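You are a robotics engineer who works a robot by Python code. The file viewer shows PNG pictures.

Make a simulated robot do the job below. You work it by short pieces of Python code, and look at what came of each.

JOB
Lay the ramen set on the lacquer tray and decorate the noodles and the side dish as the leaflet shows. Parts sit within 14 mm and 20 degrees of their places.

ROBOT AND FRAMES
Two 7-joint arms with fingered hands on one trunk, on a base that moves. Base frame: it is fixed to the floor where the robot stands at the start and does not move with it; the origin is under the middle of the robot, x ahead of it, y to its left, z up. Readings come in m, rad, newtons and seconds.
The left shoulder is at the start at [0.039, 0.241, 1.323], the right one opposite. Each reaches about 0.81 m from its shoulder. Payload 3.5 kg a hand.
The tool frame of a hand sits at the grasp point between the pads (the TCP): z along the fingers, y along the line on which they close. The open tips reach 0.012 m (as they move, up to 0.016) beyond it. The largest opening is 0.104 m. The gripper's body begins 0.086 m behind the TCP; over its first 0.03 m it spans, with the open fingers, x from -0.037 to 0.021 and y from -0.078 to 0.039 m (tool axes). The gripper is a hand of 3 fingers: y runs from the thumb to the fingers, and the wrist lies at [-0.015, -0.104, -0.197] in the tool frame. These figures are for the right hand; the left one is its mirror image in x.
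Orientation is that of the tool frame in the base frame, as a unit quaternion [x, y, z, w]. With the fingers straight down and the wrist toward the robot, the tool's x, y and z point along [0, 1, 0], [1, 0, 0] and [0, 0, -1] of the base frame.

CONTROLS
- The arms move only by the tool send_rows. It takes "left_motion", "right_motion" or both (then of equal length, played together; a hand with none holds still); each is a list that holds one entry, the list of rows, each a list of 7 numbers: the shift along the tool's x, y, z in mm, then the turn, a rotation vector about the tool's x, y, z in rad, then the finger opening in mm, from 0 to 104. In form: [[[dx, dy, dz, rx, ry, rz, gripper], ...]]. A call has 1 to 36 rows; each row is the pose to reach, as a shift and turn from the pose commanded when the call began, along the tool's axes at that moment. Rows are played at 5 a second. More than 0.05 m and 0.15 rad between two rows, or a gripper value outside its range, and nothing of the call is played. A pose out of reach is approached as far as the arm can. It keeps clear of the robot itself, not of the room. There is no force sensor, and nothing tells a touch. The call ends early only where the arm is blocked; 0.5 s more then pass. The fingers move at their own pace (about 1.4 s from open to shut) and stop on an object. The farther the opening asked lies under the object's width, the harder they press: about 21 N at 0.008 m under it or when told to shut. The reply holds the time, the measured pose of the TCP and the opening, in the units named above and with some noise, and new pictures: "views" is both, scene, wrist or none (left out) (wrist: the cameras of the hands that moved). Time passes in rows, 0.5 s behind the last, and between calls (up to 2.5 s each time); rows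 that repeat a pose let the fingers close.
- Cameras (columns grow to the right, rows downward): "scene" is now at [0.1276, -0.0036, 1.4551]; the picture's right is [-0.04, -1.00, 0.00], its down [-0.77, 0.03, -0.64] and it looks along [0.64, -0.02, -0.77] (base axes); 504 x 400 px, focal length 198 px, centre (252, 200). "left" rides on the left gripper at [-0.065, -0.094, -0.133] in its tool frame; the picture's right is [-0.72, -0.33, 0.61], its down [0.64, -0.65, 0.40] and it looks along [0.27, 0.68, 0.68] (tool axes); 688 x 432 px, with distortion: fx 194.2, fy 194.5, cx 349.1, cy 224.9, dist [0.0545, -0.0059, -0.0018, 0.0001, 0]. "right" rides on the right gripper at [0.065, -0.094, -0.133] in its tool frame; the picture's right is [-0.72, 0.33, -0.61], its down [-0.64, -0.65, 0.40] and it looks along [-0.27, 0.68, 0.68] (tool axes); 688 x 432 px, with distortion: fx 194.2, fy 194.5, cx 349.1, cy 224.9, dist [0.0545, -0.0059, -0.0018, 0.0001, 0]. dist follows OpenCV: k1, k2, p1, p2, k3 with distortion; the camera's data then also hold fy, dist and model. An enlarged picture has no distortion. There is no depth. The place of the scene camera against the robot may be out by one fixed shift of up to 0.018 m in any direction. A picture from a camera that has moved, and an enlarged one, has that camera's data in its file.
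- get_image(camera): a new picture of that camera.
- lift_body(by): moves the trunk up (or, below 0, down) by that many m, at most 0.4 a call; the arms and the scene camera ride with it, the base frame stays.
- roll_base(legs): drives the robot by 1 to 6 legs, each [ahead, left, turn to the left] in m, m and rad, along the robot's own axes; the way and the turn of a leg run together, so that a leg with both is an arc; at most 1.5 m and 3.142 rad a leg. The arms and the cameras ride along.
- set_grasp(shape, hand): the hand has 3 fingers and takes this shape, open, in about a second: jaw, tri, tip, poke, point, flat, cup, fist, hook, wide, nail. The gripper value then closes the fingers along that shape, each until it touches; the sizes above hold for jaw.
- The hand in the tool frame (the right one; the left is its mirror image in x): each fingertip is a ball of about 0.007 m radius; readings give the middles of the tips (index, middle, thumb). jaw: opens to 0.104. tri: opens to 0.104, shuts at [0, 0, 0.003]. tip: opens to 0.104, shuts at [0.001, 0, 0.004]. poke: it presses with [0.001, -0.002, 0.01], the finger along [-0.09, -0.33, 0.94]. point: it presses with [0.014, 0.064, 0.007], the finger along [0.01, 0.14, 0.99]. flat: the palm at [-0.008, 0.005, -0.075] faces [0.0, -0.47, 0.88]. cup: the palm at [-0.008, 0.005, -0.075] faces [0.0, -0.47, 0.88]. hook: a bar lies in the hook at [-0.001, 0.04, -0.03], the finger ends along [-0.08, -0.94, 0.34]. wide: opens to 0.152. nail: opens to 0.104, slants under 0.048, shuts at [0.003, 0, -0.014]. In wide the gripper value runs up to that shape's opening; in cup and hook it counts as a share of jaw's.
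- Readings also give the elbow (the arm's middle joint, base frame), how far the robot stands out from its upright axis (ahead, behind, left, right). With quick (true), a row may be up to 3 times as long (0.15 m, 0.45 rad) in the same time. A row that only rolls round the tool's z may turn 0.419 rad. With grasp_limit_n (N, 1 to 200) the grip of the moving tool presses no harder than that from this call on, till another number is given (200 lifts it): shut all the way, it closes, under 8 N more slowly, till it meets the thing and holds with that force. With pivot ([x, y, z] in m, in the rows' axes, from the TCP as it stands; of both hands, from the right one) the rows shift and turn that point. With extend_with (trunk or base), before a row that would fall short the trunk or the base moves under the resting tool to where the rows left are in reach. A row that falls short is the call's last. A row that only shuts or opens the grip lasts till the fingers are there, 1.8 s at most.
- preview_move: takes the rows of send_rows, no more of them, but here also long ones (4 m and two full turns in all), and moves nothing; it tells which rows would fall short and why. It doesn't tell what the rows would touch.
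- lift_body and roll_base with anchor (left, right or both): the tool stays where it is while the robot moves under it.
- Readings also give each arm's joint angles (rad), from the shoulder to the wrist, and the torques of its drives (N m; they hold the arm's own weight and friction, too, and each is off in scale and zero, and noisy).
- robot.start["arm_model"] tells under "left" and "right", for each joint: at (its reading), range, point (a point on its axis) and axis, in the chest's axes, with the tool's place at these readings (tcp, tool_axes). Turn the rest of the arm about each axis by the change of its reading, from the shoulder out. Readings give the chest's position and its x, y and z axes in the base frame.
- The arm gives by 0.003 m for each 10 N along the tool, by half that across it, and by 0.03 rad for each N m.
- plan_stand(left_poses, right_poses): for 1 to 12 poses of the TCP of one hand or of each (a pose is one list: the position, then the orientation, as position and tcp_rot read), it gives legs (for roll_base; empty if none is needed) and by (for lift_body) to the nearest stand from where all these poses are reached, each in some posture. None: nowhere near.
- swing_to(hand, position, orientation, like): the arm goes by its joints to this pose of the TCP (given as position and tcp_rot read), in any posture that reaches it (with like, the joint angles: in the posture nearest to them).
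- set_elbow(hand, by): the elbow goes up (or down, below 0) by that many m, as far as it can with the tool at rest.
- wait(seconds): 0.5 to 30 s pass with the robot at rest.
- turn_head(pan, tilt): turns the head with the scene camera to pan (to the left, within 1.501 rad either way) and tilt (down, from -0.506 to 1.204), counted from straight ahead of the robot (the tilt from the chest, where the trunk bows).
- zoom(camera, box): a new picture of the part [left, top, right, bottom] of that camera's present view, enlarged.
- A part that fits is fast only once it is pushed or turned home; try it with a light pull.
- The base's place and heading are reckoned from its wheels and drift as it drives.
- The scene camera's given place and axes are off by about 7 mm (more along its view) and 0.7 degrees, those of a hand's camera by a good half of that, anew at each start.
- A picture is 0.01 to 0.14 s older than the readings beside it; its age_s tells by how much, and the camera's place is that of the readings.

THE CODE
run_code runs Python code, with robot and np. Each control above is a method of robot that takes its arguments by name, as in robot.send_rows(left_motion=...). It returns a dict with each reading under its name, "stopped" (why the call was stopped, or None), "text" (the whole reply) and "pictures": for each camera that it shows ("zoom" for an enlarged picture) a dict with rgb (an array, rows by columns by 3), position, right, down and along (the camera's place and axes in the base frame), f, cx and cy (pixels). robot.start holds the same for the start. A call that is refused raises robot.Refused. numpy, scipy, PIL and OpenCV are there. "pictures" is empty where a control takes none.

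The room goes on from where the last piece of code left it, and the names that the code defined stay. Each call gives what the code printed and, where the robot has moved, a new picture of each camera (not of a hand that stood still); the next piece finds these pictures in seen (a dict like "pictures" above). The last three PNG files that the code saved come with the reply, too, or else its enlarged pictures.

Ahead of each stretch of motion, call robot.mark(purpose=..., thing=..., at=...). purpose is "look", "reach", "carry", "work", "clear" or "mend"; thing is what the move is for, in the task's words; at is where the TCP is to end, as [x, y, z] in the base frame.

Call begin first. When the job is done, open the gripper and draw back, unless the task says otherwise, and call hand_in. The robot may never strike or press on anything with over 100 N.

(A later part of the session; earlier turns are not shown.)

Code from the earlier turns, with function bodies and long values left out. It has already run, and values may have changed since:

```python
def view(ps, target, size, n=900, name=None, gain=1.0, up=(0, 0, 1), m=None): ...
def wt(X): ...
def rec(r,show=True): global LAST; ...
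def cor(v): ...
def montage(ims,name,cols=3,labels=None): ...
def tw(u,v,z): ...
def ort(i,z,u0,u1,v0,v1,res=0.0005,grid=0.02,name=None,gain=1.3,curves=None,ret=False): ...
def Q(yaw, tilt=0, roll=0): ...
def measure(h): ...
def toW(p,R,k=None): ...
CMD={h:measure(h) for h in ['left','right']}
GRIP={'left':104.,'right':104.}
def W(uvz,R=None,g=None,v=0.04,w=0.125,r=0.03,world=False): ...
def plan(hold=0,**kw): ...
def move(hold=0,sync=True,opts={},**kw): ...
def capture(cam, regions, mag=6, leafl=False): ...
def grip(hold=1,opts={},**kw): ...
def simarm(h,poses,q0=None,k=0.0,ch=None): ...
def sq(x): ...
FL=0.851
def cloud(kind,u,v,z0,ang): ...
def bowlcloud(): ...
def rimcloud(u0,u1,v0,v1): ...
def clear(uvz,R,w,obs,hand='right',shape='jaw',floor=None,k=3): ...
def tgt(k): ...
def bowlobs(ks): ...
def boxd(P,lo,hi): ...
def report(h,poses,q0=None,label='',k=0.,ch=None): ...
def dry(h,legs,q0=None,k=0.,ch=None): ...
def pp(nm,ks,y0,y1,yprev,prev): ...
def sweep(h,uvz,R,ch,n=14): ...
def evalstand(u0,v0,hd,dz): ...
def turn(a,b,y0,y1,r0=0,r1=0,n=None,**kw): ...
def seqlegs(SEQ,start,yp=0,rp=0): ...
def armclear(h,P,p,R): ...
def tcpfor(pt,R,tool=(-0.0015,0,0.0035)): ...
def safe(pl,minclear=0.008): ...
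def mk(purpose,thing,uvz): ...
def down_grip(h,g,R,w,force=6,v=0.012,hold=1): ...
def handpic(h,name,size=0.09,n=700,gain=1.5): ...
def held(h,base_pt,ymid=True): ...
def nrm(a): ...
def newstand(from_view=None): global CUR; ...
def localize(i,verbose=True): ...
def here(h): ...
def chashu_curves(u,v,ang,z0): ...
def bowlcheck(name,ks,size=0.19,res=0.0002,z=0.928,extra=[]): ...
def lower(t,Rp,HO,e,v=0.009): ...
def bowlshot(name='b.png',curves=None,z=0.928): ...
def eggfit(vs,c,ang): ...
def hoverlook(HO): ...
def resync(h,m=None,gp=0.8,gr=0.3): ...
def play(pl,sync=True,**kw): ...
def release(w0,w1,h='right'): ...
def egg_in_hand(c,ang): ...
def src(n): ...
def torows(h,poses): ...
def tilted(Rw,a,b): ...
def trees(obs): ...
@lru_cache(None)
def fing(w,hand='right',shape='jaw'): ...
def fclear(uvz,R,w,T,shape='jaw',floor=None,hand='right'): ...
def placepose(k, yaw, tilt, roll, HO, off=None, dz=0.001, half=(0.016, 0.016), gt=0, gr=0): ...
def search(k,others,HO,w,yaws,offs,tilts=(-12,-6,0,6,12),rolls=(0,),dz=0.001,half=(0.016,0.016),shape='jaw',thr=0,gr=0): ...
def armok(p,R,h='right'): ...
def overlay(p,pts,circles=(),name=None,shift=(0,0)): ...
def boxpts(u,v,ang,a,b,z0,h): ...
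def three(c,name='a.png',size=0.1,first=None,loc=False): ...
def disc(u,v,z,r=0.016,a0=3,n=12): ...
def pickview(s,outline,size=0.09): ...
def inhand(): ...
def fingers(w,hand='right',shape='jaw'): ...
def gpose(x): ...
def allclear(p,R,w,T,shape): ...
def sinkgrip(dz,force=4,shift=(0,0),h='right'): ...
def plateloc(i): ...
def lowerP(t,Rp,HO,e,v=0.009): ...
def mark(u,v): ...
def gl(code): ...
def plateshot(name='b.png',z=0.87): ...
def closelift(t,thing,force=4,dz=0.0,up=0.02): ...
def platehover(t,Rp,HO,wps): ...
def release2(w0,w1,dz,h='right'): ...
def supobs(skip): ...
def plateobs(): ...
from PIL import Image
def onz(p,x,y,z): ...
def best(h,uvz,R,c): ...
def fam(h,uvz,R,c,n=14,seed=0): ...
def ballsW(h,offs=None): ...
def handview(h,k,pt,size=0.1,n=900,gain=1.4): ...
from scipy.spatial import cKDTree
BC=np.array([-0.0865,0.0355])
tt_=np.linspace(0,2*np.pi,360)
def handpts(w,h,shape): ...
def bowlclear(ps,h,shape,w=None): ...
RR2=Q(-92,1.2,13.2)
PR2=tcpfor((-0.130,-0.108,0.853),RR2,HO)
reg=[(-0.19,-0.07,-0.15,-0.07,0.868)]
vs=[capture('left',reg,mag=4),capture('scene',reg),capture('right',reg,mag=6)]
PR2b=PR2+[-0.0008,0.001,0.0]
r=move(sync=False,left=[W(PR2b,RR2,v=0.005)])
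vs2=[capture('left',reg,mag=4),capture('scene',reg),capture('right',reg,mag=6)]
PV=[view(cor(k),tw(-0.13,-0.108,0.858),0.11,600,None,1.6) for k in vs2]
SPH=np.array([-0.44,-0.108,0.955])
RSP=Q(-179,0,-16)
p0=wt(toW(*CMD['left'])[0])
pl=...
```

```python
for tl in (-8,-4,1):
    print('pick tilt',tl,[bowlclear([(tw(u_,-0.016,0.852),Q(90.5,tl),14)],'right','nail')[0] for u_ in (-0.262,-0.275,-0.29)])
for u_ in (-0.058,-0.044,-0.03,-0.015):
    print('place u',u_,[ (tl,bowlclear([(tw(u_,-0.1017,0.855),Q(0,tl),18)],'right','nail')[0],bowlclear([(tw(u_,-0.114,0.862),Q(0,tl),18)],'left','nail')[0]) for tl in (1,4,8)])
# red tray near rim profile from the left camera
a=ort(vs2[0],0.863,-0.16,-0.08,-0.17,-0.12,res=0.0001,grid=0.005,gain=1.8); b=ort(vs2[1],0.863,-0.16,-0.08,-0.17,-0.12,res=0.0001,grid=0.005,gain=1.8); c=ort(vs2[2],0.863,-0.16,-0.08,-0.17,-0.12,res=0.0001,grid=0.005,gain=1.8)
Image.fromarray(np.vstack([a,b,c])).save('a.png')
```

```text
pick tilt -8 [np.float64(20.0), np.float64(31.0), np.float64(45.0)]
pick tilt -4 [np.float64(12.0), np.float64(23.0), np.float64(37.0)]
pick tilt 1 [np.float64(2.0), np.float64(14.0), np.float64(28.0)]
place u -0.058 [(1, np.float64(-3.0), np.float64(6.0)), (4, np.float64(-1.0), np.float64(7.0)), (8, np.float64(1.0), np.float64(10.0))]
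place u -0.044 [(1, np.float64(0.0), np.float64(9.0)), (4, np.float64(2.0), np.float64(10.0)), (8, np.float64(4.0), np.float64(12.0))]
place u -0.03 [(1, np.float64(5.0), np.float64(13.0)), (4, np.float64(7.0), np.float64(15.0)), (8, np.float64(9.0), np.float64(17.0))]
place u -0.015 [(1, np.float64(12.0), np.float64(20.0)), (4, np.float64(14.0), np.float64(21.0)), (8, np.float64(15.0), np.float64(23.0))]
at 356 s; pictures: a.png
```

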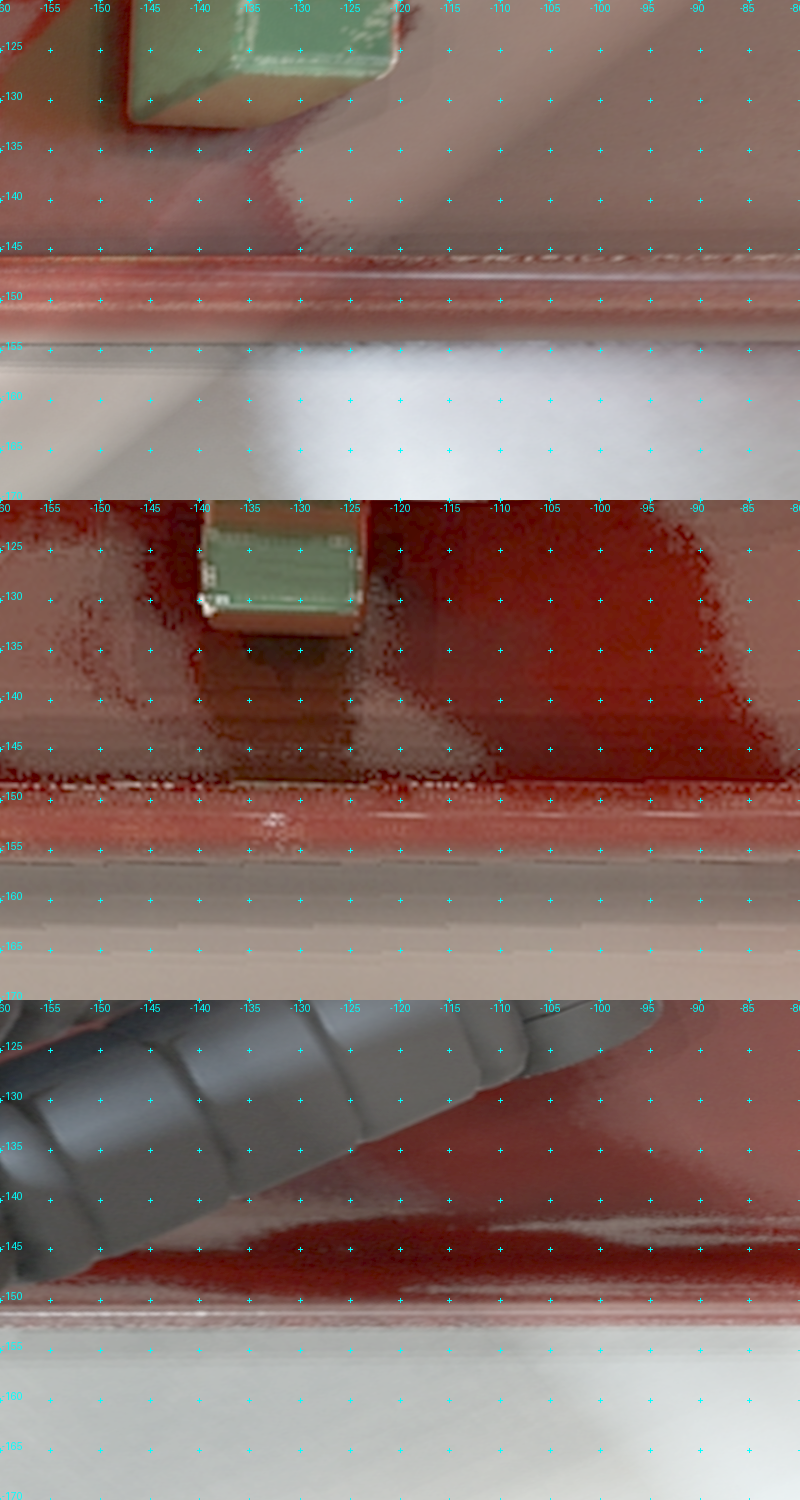

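```python
k=capture('right',[(-0.19,0.02,-0.08,0.0,0.86),(-0.19,0.02,-0.08,0.0,0.94)],mag=4)
p=view(cor(k),tw(-0.085,-0.04,0.89),0.17,1000,None,1.9)
prof=[(0.86,0.055),(0.87,0.0665),(0.88,0.078),(0.89,0.0833),(0.90,0.0887),(0.91,0.094),(0.925,0.0968),(0.939,0.0995)]
pts=[tw(BC[0]+r_*np.cos(t),BC[1]+r_*np.sin(t),z_) for z_,r_ in prof for t in np.radians(np.arange(-130,-40,6))]
a=overlay(p,pts)
k2=capture('left',[(-0.19,-0.1,-0.08,0.14,0.86),(-0.19,-0.1,-0.08,0.14,0.94)],mag=3)
p2=view(cor(342) if False else cor(k2),tw(-0.12,0.0,0.89),0.25,1000,None,1.9)
montage([a,p2['rgb']],'a.png',2)
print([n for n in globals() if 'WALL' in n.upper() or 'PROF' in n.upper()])
```

```text
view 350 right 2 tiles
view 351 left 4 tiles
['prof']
at 356 s; pictures: a.png
```

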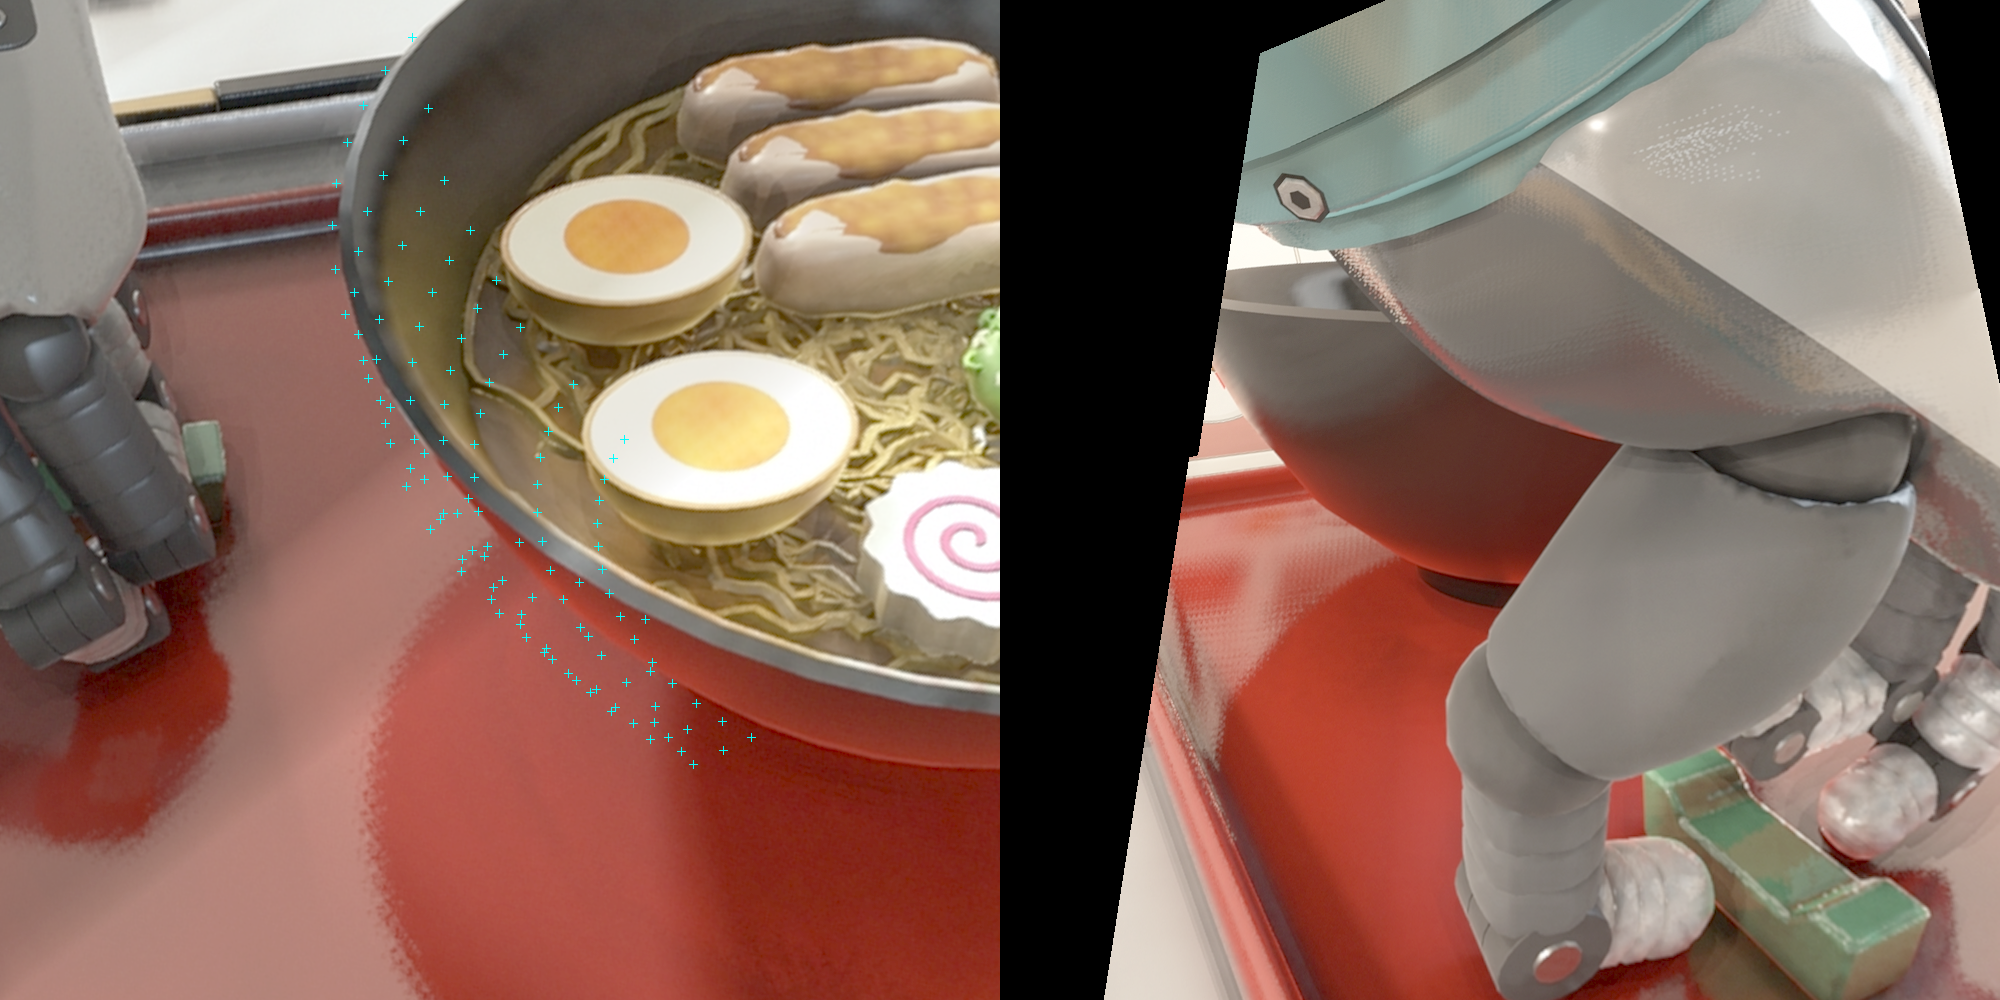

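```python
zs=np.linspace(0.862,0.939,30); env=np.full(30,1.0)
for a in [(215,350),(250,420),(290,478),(340,523),(400,558),(440,573)]:
    env=np.minimum(env,[np.linalg.norm(onz(p2,*a,z_)[:2]-BC) for z_ in zs])
env=np.minimum(env,0.0995); print(np.c_[zs,env][::3].round(3).T)
BW=np.concatenate([np.c_[BC[0]+r_*np.cos(tt_),BC[1]+r_*np.sin(tt_),0*tt_+z_] for z_,r_ in zip(zs,np.minimum(env+0.001,0.0995))]); BWT=cKDTree(BW)
for u_ in (-0.058,-0.048,-0.038,-0.028):
    print('place u',u_,[ (tl,float(bowlclear([(tw(u_,-0.1017,0.855),Q(0,tl),16)],'right','nail')[0]),float(bowlclear([(tw(u_,-0.114,0.862),Q(0,tl),16)],'left','nail')[0])) for tl in (1,3,6)])
# hand model over the left hand as seen by the scene and right cameras
p_,R_=toW(*measure('left')); S=handpts(27,'left','nail'); XW=p_+R_.apply(S[:,:3])
reg=[(-0.22,-0.06,-0.15,-0.07,0.868),(-0.22,-0.06,-0.16,-0.07,0.96)]
vs=[capture('scene',reg),capture('right',reg,mag=4)]
PV=[view(cor(k),tw(-0.14,-0.115,0.91),0.2,900,None,1.5) for k in vs]
montage([overlay(p,[],[(X,r_) for X,r_ in zip(XW,S[:,3])]) for p in PV],'a.png',2)
```

```text
[[0.862 0.87  0.878 0.886 0.894 0.902 0.91  0.918 0.926 0.934]
 [0.04  0.053 0.063 0.073 0.077 0.084 0.086 0.1   0.09  0.1  ]]
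place u -0.058 [(1, -5.0, 4.0), (3, -4.0, 5.0), (6, -2.0, 7.0)]
place u -0.048 [(1, -4.0, 5.0), (3, -2.0, 6.0), (6, 0.0, 9.0)]
place u -0.038 [(1, -1.0, 8.0), (3, 1.0, 9.0), (6, 3.0, 11.0)]
place u -0.028 [(1, 3.0, 11.0), (3, 4.0, 12.0), (6, 7.0, 14.0)]
view 352 scene 2 tiles
view 353 right 2 tiles
at 356 s; pictures: a.png
```

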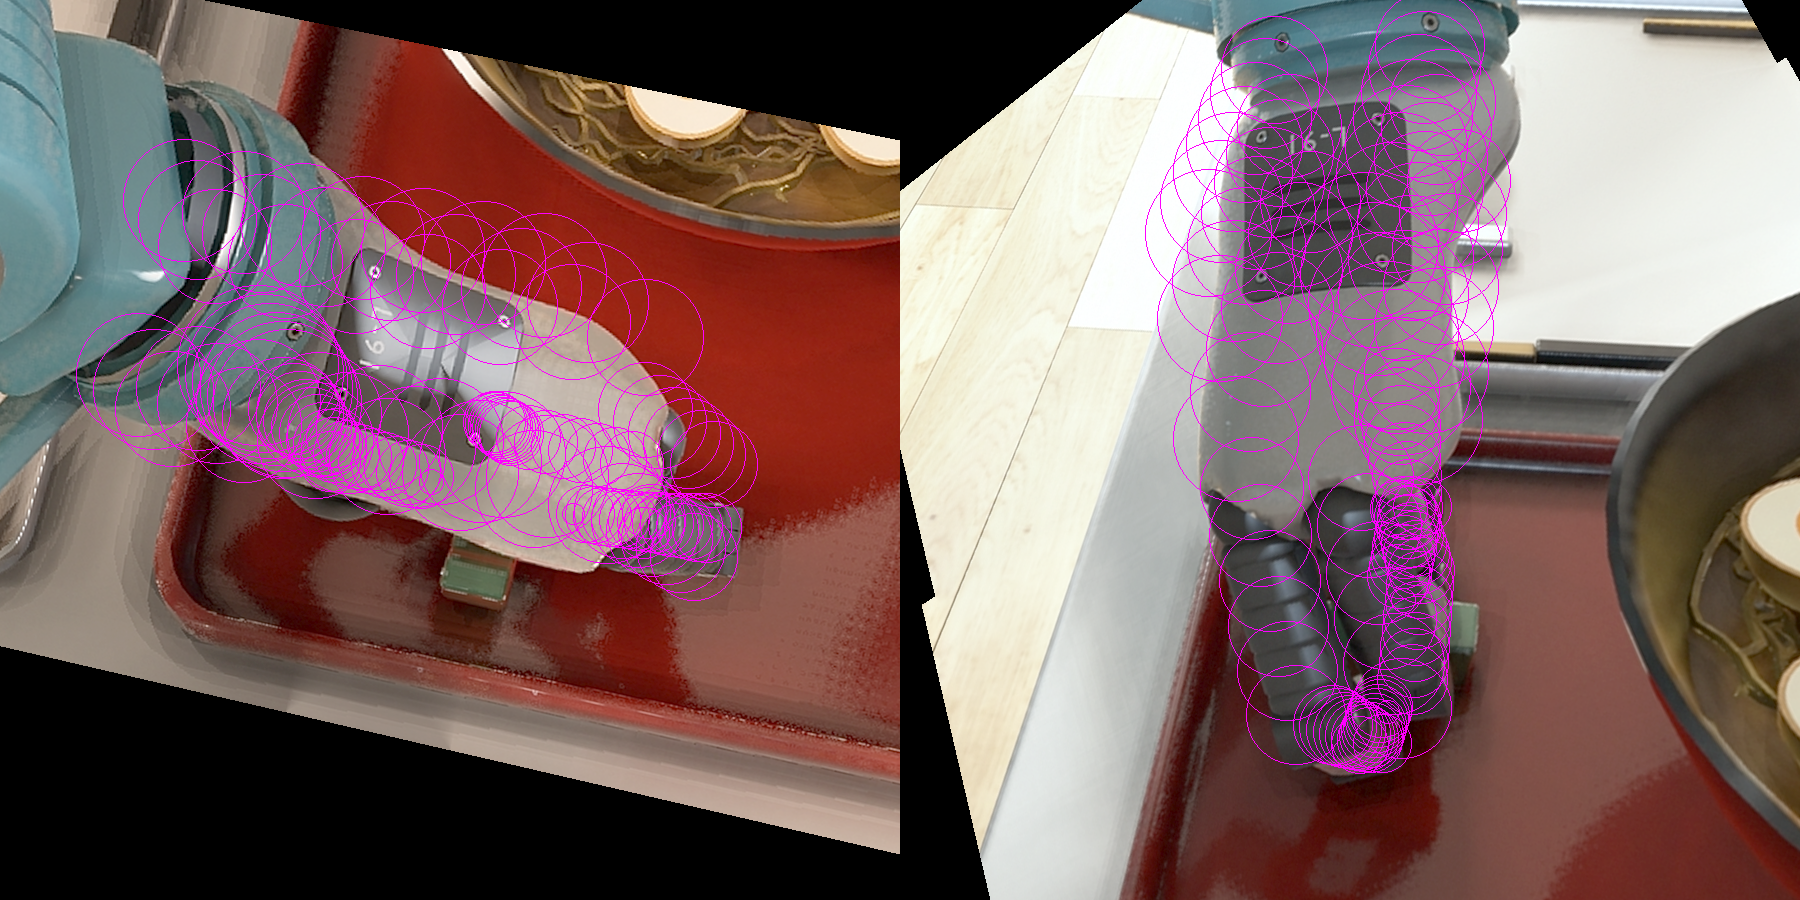

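```python
env=np.interp(zs,[0.862,0.87,0.878,0.886,0.894,0.91,0.926,0.939],[0.041,0.054,0.064,0.072,0.078,0.087,0.094,0.0995])
BW=np.concatenate([np.c_[BC[0]+r_*np.cos(tt_),BC[1]+r_*np.sin(tt_),0*tt_+z_] for z_,r_ in zip(zs,env)]); BWT=cKDTree(BW)
print([(u_,float(bowlclear([(tw(u_,-0.1017,0.855),Q(0,3),16)],'right','nail')[0])) for u_ in (-0.058,-0.048,-0.038,-0.028)])
RC1=Q(90.7,-8,0); THB=(0.0017,-(0.007+0.0083),-0.011)     # thumb ball centre at opening 14
PC1=tcpfor((-0.2475,-0.006,0.858+0.0075),RC1,THB); print(PC1)
mk('reach','chopstick',PC1)
rec(robot.set_grasp(shape='nail',hand='right'),False); GRIP['right']=104; resync('right')
p0=wt(toW(*CMD['left'])[0])
pl=plan(left=[W((p0[0],p0[1],0.905),v=0.018,r=0.025),W((-0.30,-0.10,0.955),Q(-125,0,0),34,v=0.04,r=0.08),W(SPH+[-0.01,0,0.005],RSP,v=0.04)],
        right=[W((0.02,0.0,1.0),Q(76,0),60,v=0.012),W((-0.265,-0.006,0.985),RC1,18,v=0.035,r=0.04),W(PC1+[-0.002,0,0.05],v=0.025,r=0.01),W(PC1+[0,0,0.012],RC1,14,v=0.014)])
def pairclear(pl,sl='nail',sr='nail'):
    out=[]; sL=simarm('left',pl['left'],k=0.3); sR=simarm('right',pl['right'],k=0.3)
    def body(h,pose,s,shape):
        p,R,g=pose; S=handpts(g,h,shape); sg=1 if h=='right' else -1
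        S=np.r_[S,[[sg*.065,-.094,-.133,.03],[sg*-.015,-.08,-.16,.045],[sg*-.015,-.104,-.197,.05]]]; X=np.c_[wt(p+R.apply(S[:,:3])),S[:,3]]; P=s[1]
        return np.r_[X,[np.r_[P[3]+(P[5]-P[3])*t,.055] for t in np.linspace(0,1,6)]]
    for a,b,s1,s2 in zip(pl['left'],pl['right'],sL,sR):
        A=body('left',a,s1,sl); B=body('right',b,s2,sr); out.append((np.linalg.norm(A[:,None,:3]-B[None,:,:3],axis=2)-A[:,None,3]-B[None,:,3]).min())
    return (np.array(out)*1000).round()
print(pairclear(pl)); print(bowlclear(pl['left'],'left','nail'),bowlclear(pl['right'],'right','nail')); print(safe(pl))
```

```text
[(-0.058, 2.0), (-0.048, 4.0), (-0.038, 7.0), (-0.028, 10.0)]
[-0.2611 -0.0045  0.8525]
[139. 125. 113. 104.  96.  89.  84.  81.  79.  66.  48.  33.  41.  56.  73.  85.  96. 101.]
[ 28.  29.  25.  28.  39.  56.  77. 102. 128. 145. 162. 180. 198. 210. 219. 226. 232. 236.] [66. 66. 67. 70. 65. 68. 73. 60. 54. 57. 63. 61. 48. 39. 27. 24. 24. 24.]
left       n=18 clear 0.029 bowl8 | margin 0.00 j6 | err 0.029 | end [ 1.51  0.99 -1.56  1.84  1.8  -2.01 -2.11] elbow [-0.57 -0.21  1.18]
right      n=18 clear 0.029 bowl8 | margin 0.18 j2 | err 0.000 | end [ 1.54 -0.22 -1.9   0.98  1.86 -0.78 -0.49] elbow [ 0.05 -0.11  1.16]
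True
at 357 s; pictures: scene, right
```

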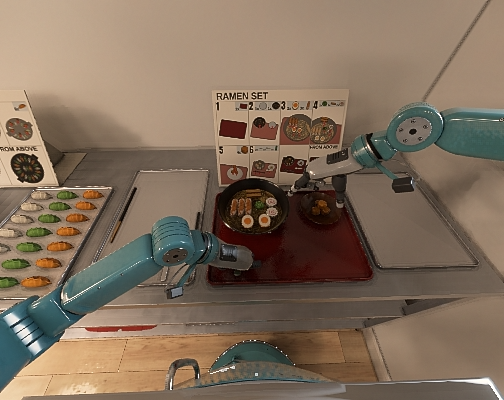

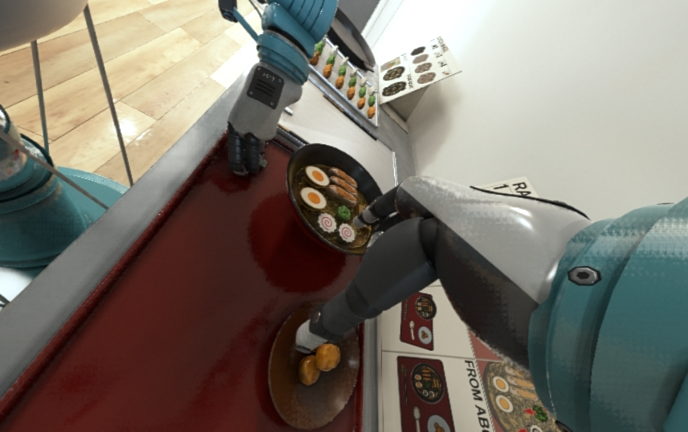

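```python
pl=plan(left=[W((p0[0],p0[1],0.905),v=0.018,r=0.025),W((-0.30,-0.10,0.955),Q(-125,0,0),34,v=0.04,r=0.08),W(SPH+[-0.015,0,0.0],RSP,v=0.04,w=0.12),W(SPH+[-0.0151,0,0],v=0.00003)],
        right=[W((0.02,0.0,1.0),Q(76,0),55,v=0.008),W((-0.265,-0.006,0.985),RC1,18,v=0.035,r=0.04),W(PC1+[-0.002,0,0.05],v=0.025,r=0.01),W(PC1+[0,0,0.012],RC1,14,v=0.014)])
pc=pairclear(pl); print(pc)
if pc.min()>35 and safe(pl):
    r=play(pl); print(r['stopped'],np.array(r['right_fingertips'])*1000,r['right_joint torques'],r['left_elbow'],r['chest position'])
    reg=[(-0.31,-0.21,-0.05,0.04,0.865)]
    vs=[capture('right',reg,mag=4),capture('scene',reg),capture('left',reg,mag=5)]; vs=[k for k in vs if k is not None]
    PV=[view(cor(k),tw(-0.255,-0.006,0.868),0.09,800,None,1.5) for k in vs]
    montage([p['rgb'] for p in PV],'a.png',3)
```

```text
[140. 128. 119. 119. 134. 146. 144. 143. 138. 126. 115. 102.  75.  49.  45.  56.  69.  80.  88.  98. 102.]
left       n=21 clear 0.029 bowl8 | margin 0.00 j6 | err 0.028 | end [ 1.57  1.   -1.65  1.83  1.81 -2.01 -2.14] elbow [-0.57 -0.21  1.19]
right      n=21 clear 0.029 bowl8 | margin 0.18 j2 | err 0.000 | end [ 1.54 -0.22 -1.9   0.98  1.86 -0.78 -0.49] elbow [ 0.05 -0.11  1.16]
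left uvz [-454.8 -109.9  954. ] yaw -179.1 tilt 0.2 roll -16.2 | off cmd mm [ 0.3 -1.9 -1. ] deg 0.34 | width 33.0 q [ 1.62  0.99 -1.73  1.83  1.83 -1.98 -2.15]
right uvz [-261.    -5.6  863.2] yaw 90.8 tilt -8.3 roll 0.2 | off cmd mm [ 0.1 -1.2 -1.2] deg 0.37 | width 14.7 q [ 1.4  -0.2  -1.67  0.97  1.59 -0.92 -0.48]
None [[  2.8  13.8 -13.4]
 [ -9.4  -4.8 -48.7]
 [  2.6 -14.9 -14.9]] [12.66, -1.47, 5.02, 1.3, 0.23, 0.48, 0.06] [0.3076, 0.39, 1.1967] [0.212, -0.1224, 1.2186]
view 354 right 2 tiles
view 355 scene 1 tiles
view 356 left 1 tiles
at 362 s; pictures: scene, right, left
```

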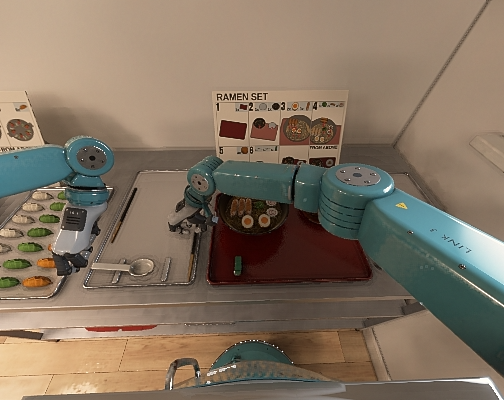

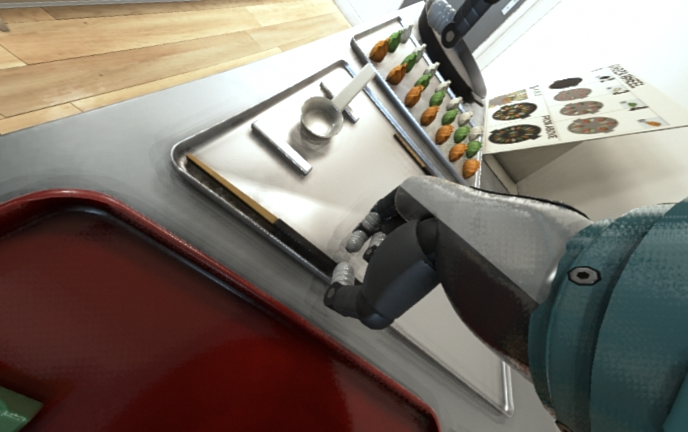

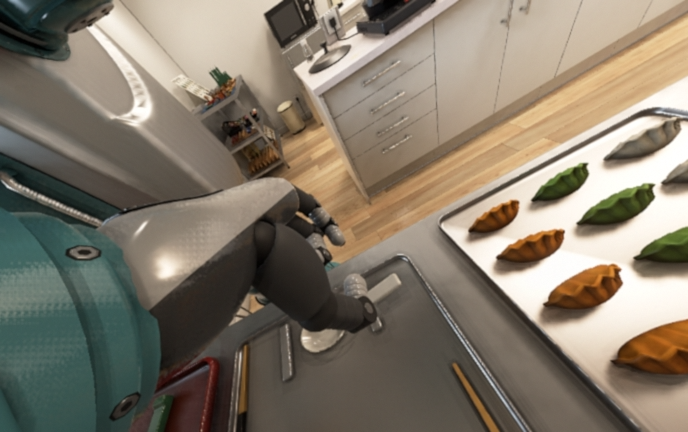

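```python
p_,R_,B=ballsW('right'); Bt=[b+R_.apply([0,0,0.003]) for b in B]; print([wt(b).round(4) for b in Bt])
PV=[view(cor(k),tw(-0.255,-0.006,0.868),0.09,900,None,1.6) for k in vs[:2]]
def stickpts(u0,v0,u1,v1,z0,h=0.007,n=8):
    a=np.array([u0,v0]);b=np.array([u1,v1]); d=(b-a)/np.linalg.norm(b-a); nn=np.array([-d[1],d[0]])
    return [tw(*(a+(b-a)*t+s*0.0035*nn),z) for t in np.linspace(0,1,n) for s in (-1,1) for z in (z0,z0+h)]
pts=stickpts(-0.2571,0.069,-0.2553,-0.071,FL,n=15)+[tw(-0.2445+(0.069-v_)*0.012,v_,0.858) for v_ in np.arange(-0.07,0.07,0.01)]
montage([overlay(p,pts,[(Bt[0],.007),(Bt[1],.0075)]) for p in PV],'a.png',2)
ort(vs[0],0.858,-0.275,-0.225,-0.08,0.0,res=0.0001,grid=0.005,name='b.png',gain=1.8);
```

```text
[array([-0.2761, -0.0086,  0.8716]), array([-0.248 , -0.008 ,  0.8772])]
at 362 s; pictures: a.png, b.png
```

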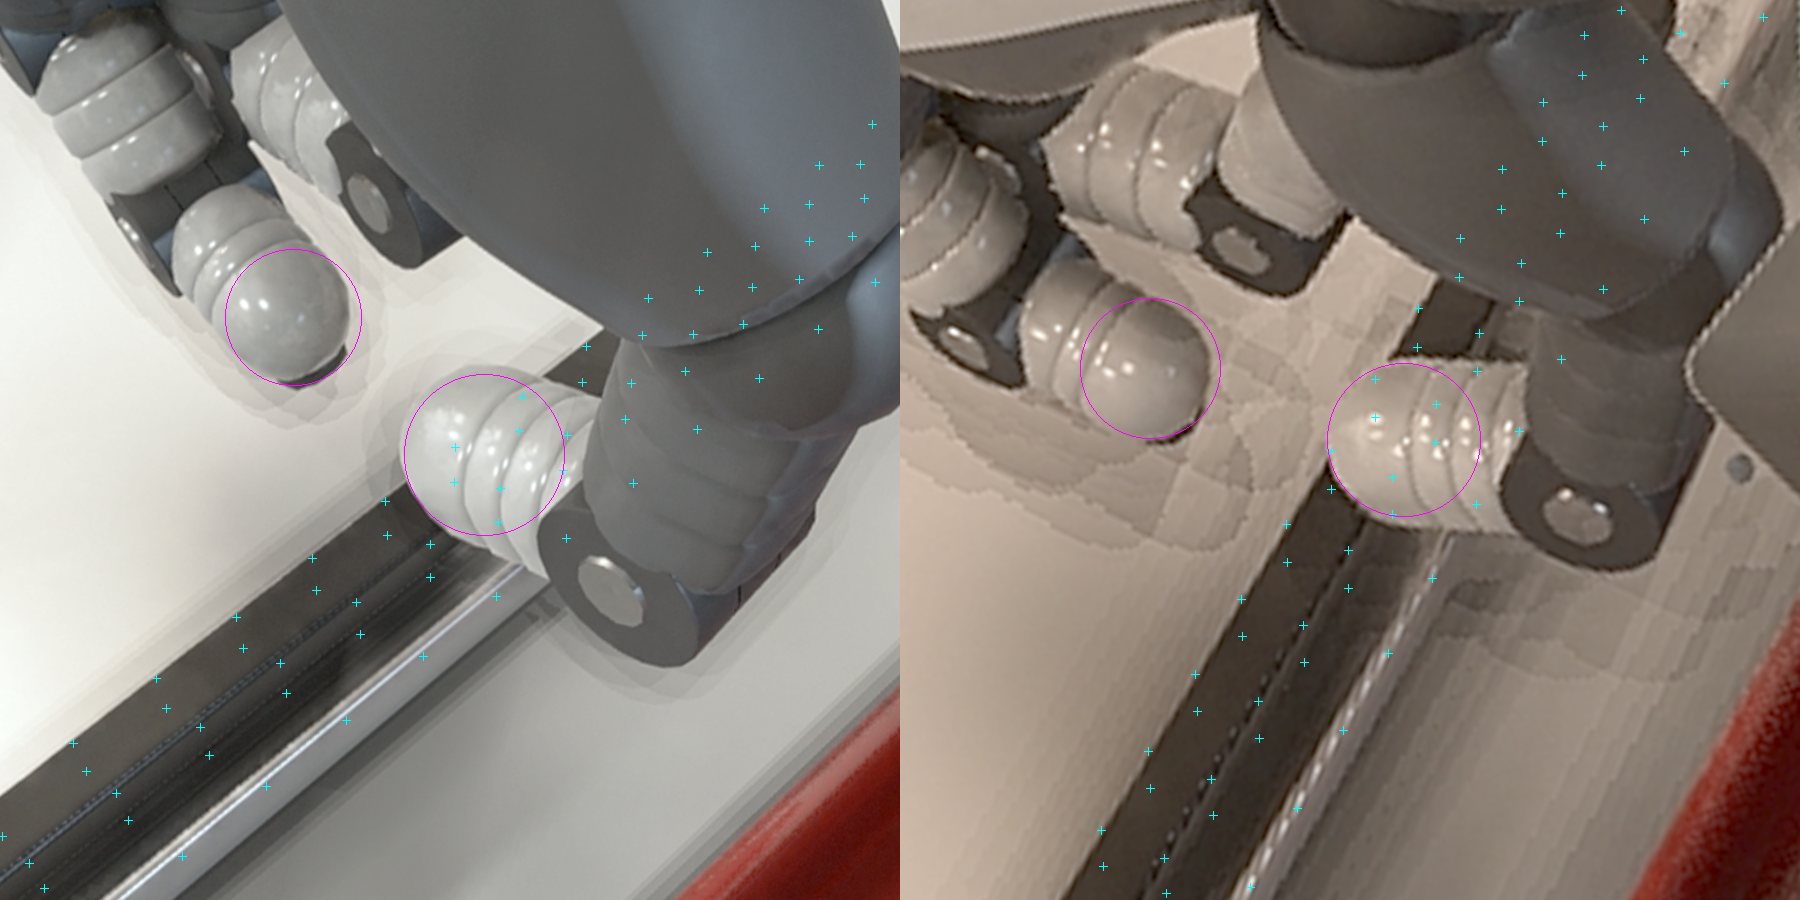

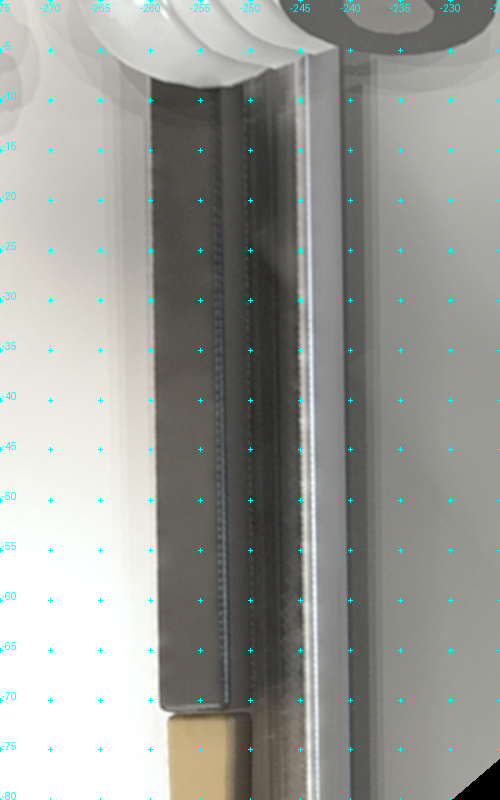

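```python
THB=R_.inv().apply(Bt[1]-p_); print(THB*1000)
def TP(u,z,tilt,v=-0.007,yaw=90.7): R=Q(yaw,tilt,0); return tcpfor((u,v,z),R,THB),R
mk('reach','chopstick',TP(-0.28,0.8594,1.2)[0])
wp=[W(*TP(-0.2470,0.8685,-8.3),v=0.006,r=0.002),W(*TP(-0.2472,0.8648,-8.3),v=0.003,r=0.001),W(*TP(-0.2515,0.8640,-7),v=0.003,r=0.002),W(*TP(-0.2575,0.8630,-6),v=0.004,r=0.002),W(*TP(-0.2615,0.8627,-5.3),v=0.004)]
pl=plan(right=wp); print(bowlclear(pl['right'],'right','nail'))
if safe(pl):
    r=play(pl,False); print(r['stopped'],np.array(r['right_fingertips'])*1000,r['right_joint torques'])
    p_,R_,B=ballsW('right'); Bt=[b+R_.apply([0,0,0.003]) for b in B]; print([wt(b).round(4) for b in Bt])
    reg=[(-0.31,-0.23,-0.15,0.08,0.86)]
    vs=[capture('right',reg,mag=4),capture('scene',reg)]
    PV=[view(cor(k),tw(-0.265,-0.006,0.86),0.09,700,None,1.6) for k in vs]
    montage([p['rgb'] for p in PV],'a.png',2)
    Image.fromarray(np.hstack([ort(k,0.858,-0.33,-0.23,-0.15,0.09,res=0.0003,grid=0.01) for k in vs])).save('b.png')
```

```text
[  2.6 -14.9 -11.9]
[24. 19. 18. 18. 18. 20. 23. 24.]
right      n=8 clear 0.025 bowl8 | margin 0.17 j2 | err 0.000 | end [ 1.36 -0.23 -1.66  0.89  1.6  -0.87 -0.54] elbow [ 0.05 -0.12  1.12]
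right uvz [-274.6   -4.4  848.9] yaw 90.7 tilt -5.5 roll 0.2 | off cmd mm [ 0.7  0.2 -0.6] deg 0.29 | width 14.0 q [ 1.34 -0.22 -1.61  0.9   1.55 -0.9  -0.53]
None [[  2.8  13.8 -13.4]
 [ -9.4  -4.8 -48.7]
 [  3.9 -14.8 -15. ]] [12.19, -2.99, 4.83, 1.32, 0.26, 0.49, 0.05]
[array([-0.2893, -0.0074,  0.8579]), array([-0.261 , -0.0081,  0.8623])]
view 357 right 8 tiles
view 358 scene 2 tiles
at 364 s; pictures: scene, right, a.png, b.png
```

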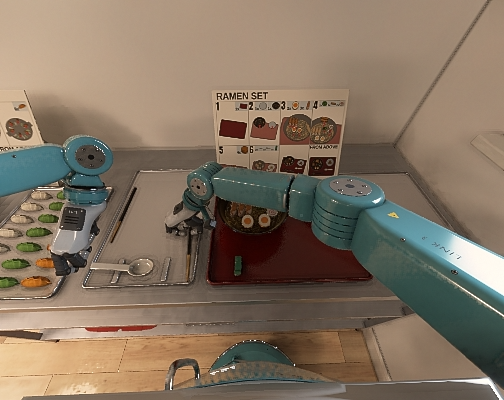

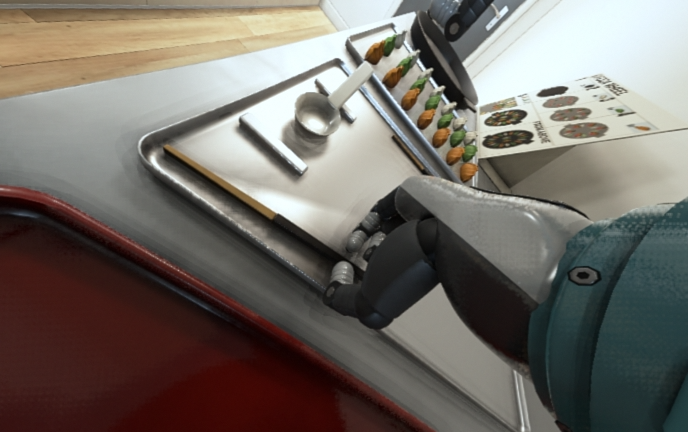

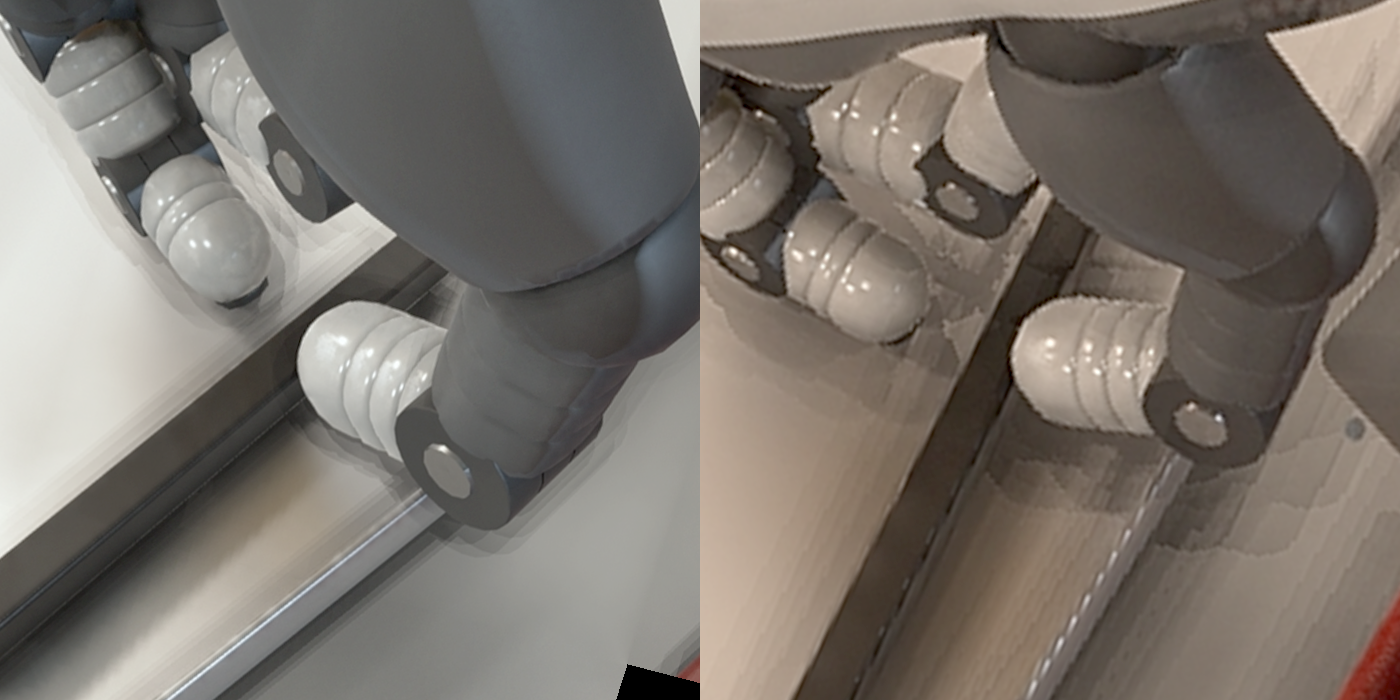

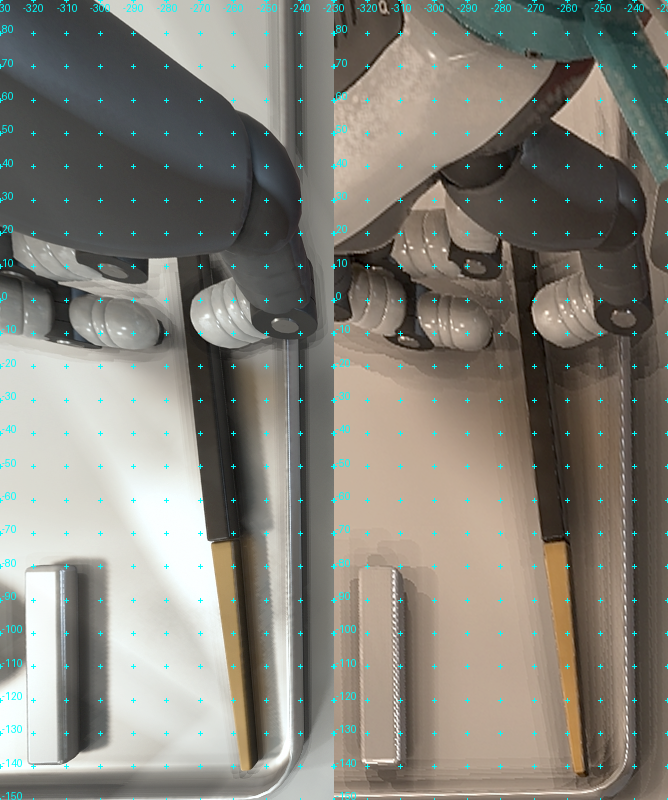

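```python
wp=[W(*TP(-0.2665,0.8622,-4,v=-0.0075,yaw=95),v=0.004,w=0.06,r=0.002),W(*TP(-0.2725,0.8608,-1.5,v=-0.008,yaw=100),v=0.004,w=0.06,r=0.002),W(*TP(-0.2762,0.8592,1.2,v=-0.008,yaw=104),v=0.003,w=0.05)]
pl=plan(right=wp); print(bowlclear(pl['right'],'right','nail'))
if safe(pl):
    r=play(pl,False); print(r['stopped'],np.array(r['right_fingertips'])*1000,r['right_joint torques'])
    p_,R_,B=ballsW('right'); Bt=[b+R_.apply([0,0,0.003]) for b in B]; z_=[wt(b).round(4) for b in Bt]; print(z_)
    if max(z_[0][2],z_[1][2])<0.8597:
        r=grip(1,opts=dict(grasp_limit_n=5),right=0); print(np.array(r['right_fingertips'])*1000,r['right_joint torques'])
    reg=[(-0.33,-0.24,-0.15,0.08,0.86)]
    vs=[capture('right',reg,mag=4),capture('scene',reg)]
    PV=[view(cor(k),tw(-0.288,-0.01,0.858),0.07,700,None,1.6) for k in vs]
    montage([p['rgb'] for p in PV],'a.png',2)
    Image.fromarray(np.hstack([ort(k,0.858,-0.33,-0.23,-0.15,0.09,res=0.0003,grid=0.01) for k in vs])).save('b.png')
```

```text
[25. 28. 30. 32. 31. 30.]
right      n=6 clear 0.020 bowl9 | margin 0.09 j2 | err 0.000 | end [ 1.27 -0.31 -1.48  0.69  1.71 -0.98 -1.02] elbow [ 0.03 -0.13  1.1 ]
right uvz [-291.3   -9.2  847.5] yaw 103.9 tilt 1.4 roll 0.2 | off cmd mm [ 0.2 -0.  -0.2] deg 0.32 | width 14.0 q [ 1.26 -0.3  -1.47  0.7   1.7  -0.98 -1.01]
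None [[  2.8  13.8 -13.4]
 [ -9.4  -4.8 -48.7]
 [  3.9 -14.8 -15. ]] [12.16, -2.81, 3.66, 2.3, 0.43, 0.37, 0.06]
[array([-0.3038, -0.0151,  0.8582]), array([-0.2758, -0.0093,  0.8591])]
right uvz [-291.2   -9.   847.2] yaw 103.8 tilt 1.4 roll 0.2 | off cmd mm [ 0.3  0.1 -0.4] deg 0.33 | width 4.5 q [ 1.26 -0.3  -1.47  0.7   1.7  -0.98 -1.01]
[[  4.1   6.7 -14. ]
 [ -8.9  -3.6 -52.7]
 [  2.3 -10.5 -16.5]] [12.04, -3.64, 4.09, 2.19, 0.53, 0.31, 0.03]
view 359 right 8 tiles
view 360 scene 2 tiles
at 367 s; pictures: scene, right, a.png, b.png
```

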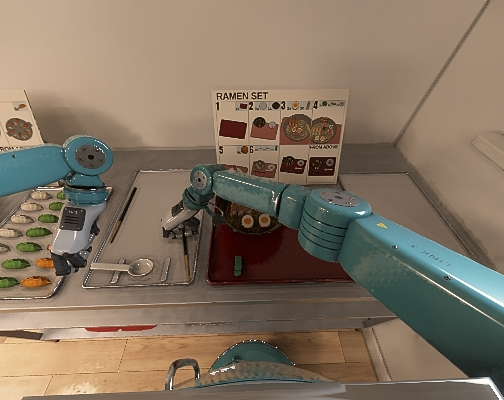

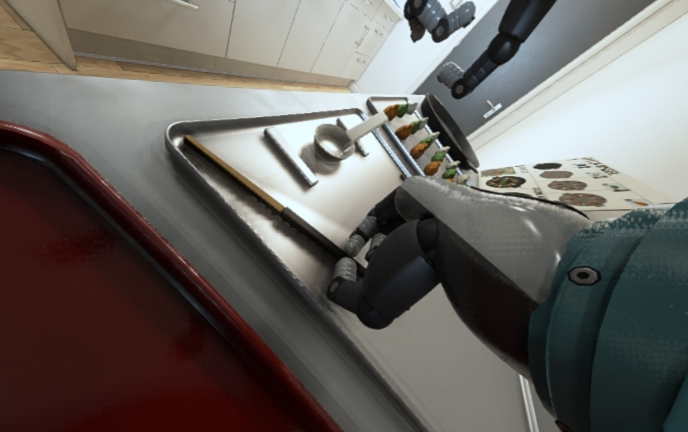

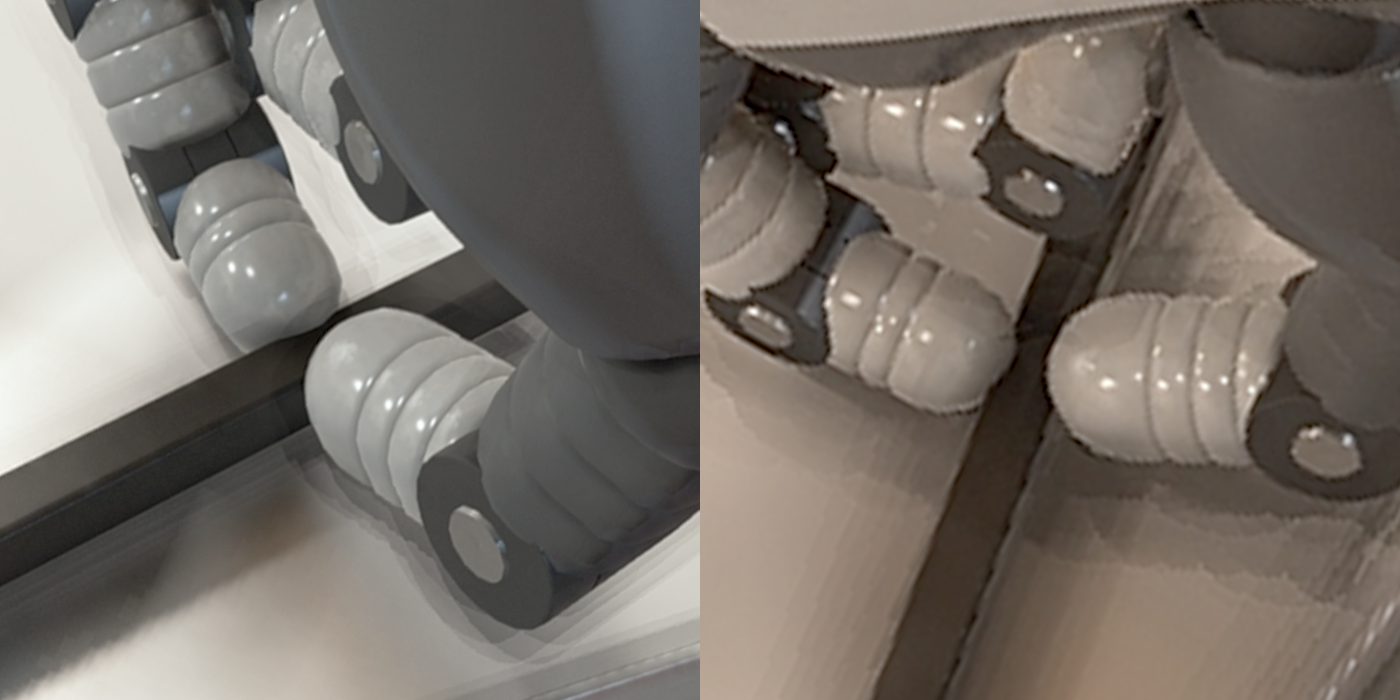

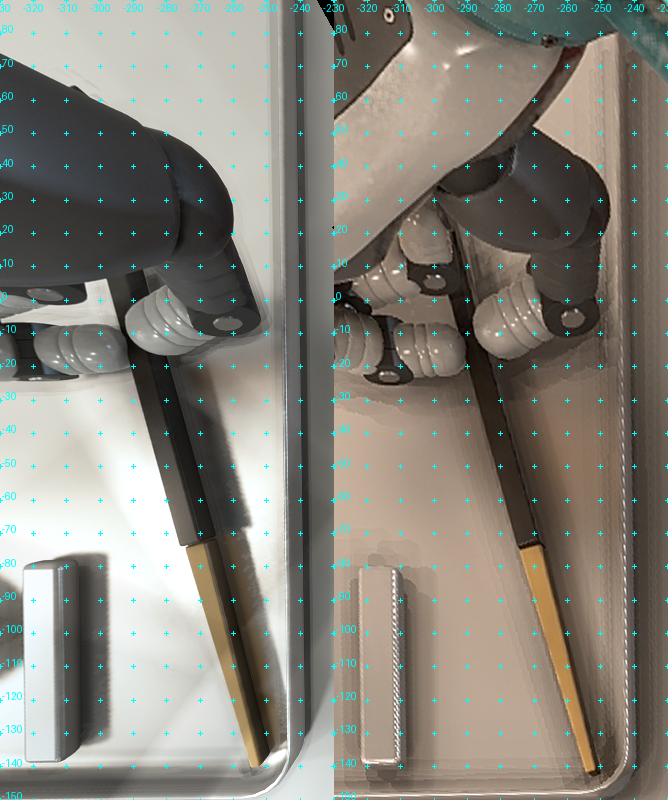

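```python
mk('carry','chopstick',(-0.032,-0.101,0.853))
vsb=vs
p0=wt(toW(*CMD['right'])[0])
r=move(sync=False,right=[W(p0+[0,0,0.020],v=0.007)]); print(np.array(r['right_fingertips'])*1000,r['right_joint torques'])
reg=[(-0.33,-0.24,-0.15,0.08,0.875)]
vs=[capture('right',reg,mag=4),capture('scene',reg),capture('left',reg,mag=4)]
montage([handview('right',vsb[0],(0.05,0,-.01),0.2,800)['rgb'],handview('right',vs[0],(0.05,0,-.01),0.2,800)['rgb'],handview('right',vsb[0],(0.0,0,-.01),0.06,800)['rgb'],handview('right',vs[0],(0.0,0,-.01),0.06,800)['rgb']],'a.png',2)
```

```text
right uvz [-290.5   -8.9  867.6] yaw 103.9 tilt 1.4 roll 0.3 | off cmd mm [ 1.   0.3 -0. ] deg 0.38 | width 3.8 q [ 1.3  -0.27 -1.46  0.77  1.69 -1.   -0.95]
[[  4.1   6.7 -14. ]
 [ -9.2  -3.4 -56. ]
 [  2.3 -10.5 -16.5]] [12.5, -3.58, 4.25, 2.06, 0.51, 0.34, 0.06]
view 361 right 9 tiles
view 362 scene 2 tiles
view 363 left 2 tiles
at 368 s; pictures: scene, right, a.png
```

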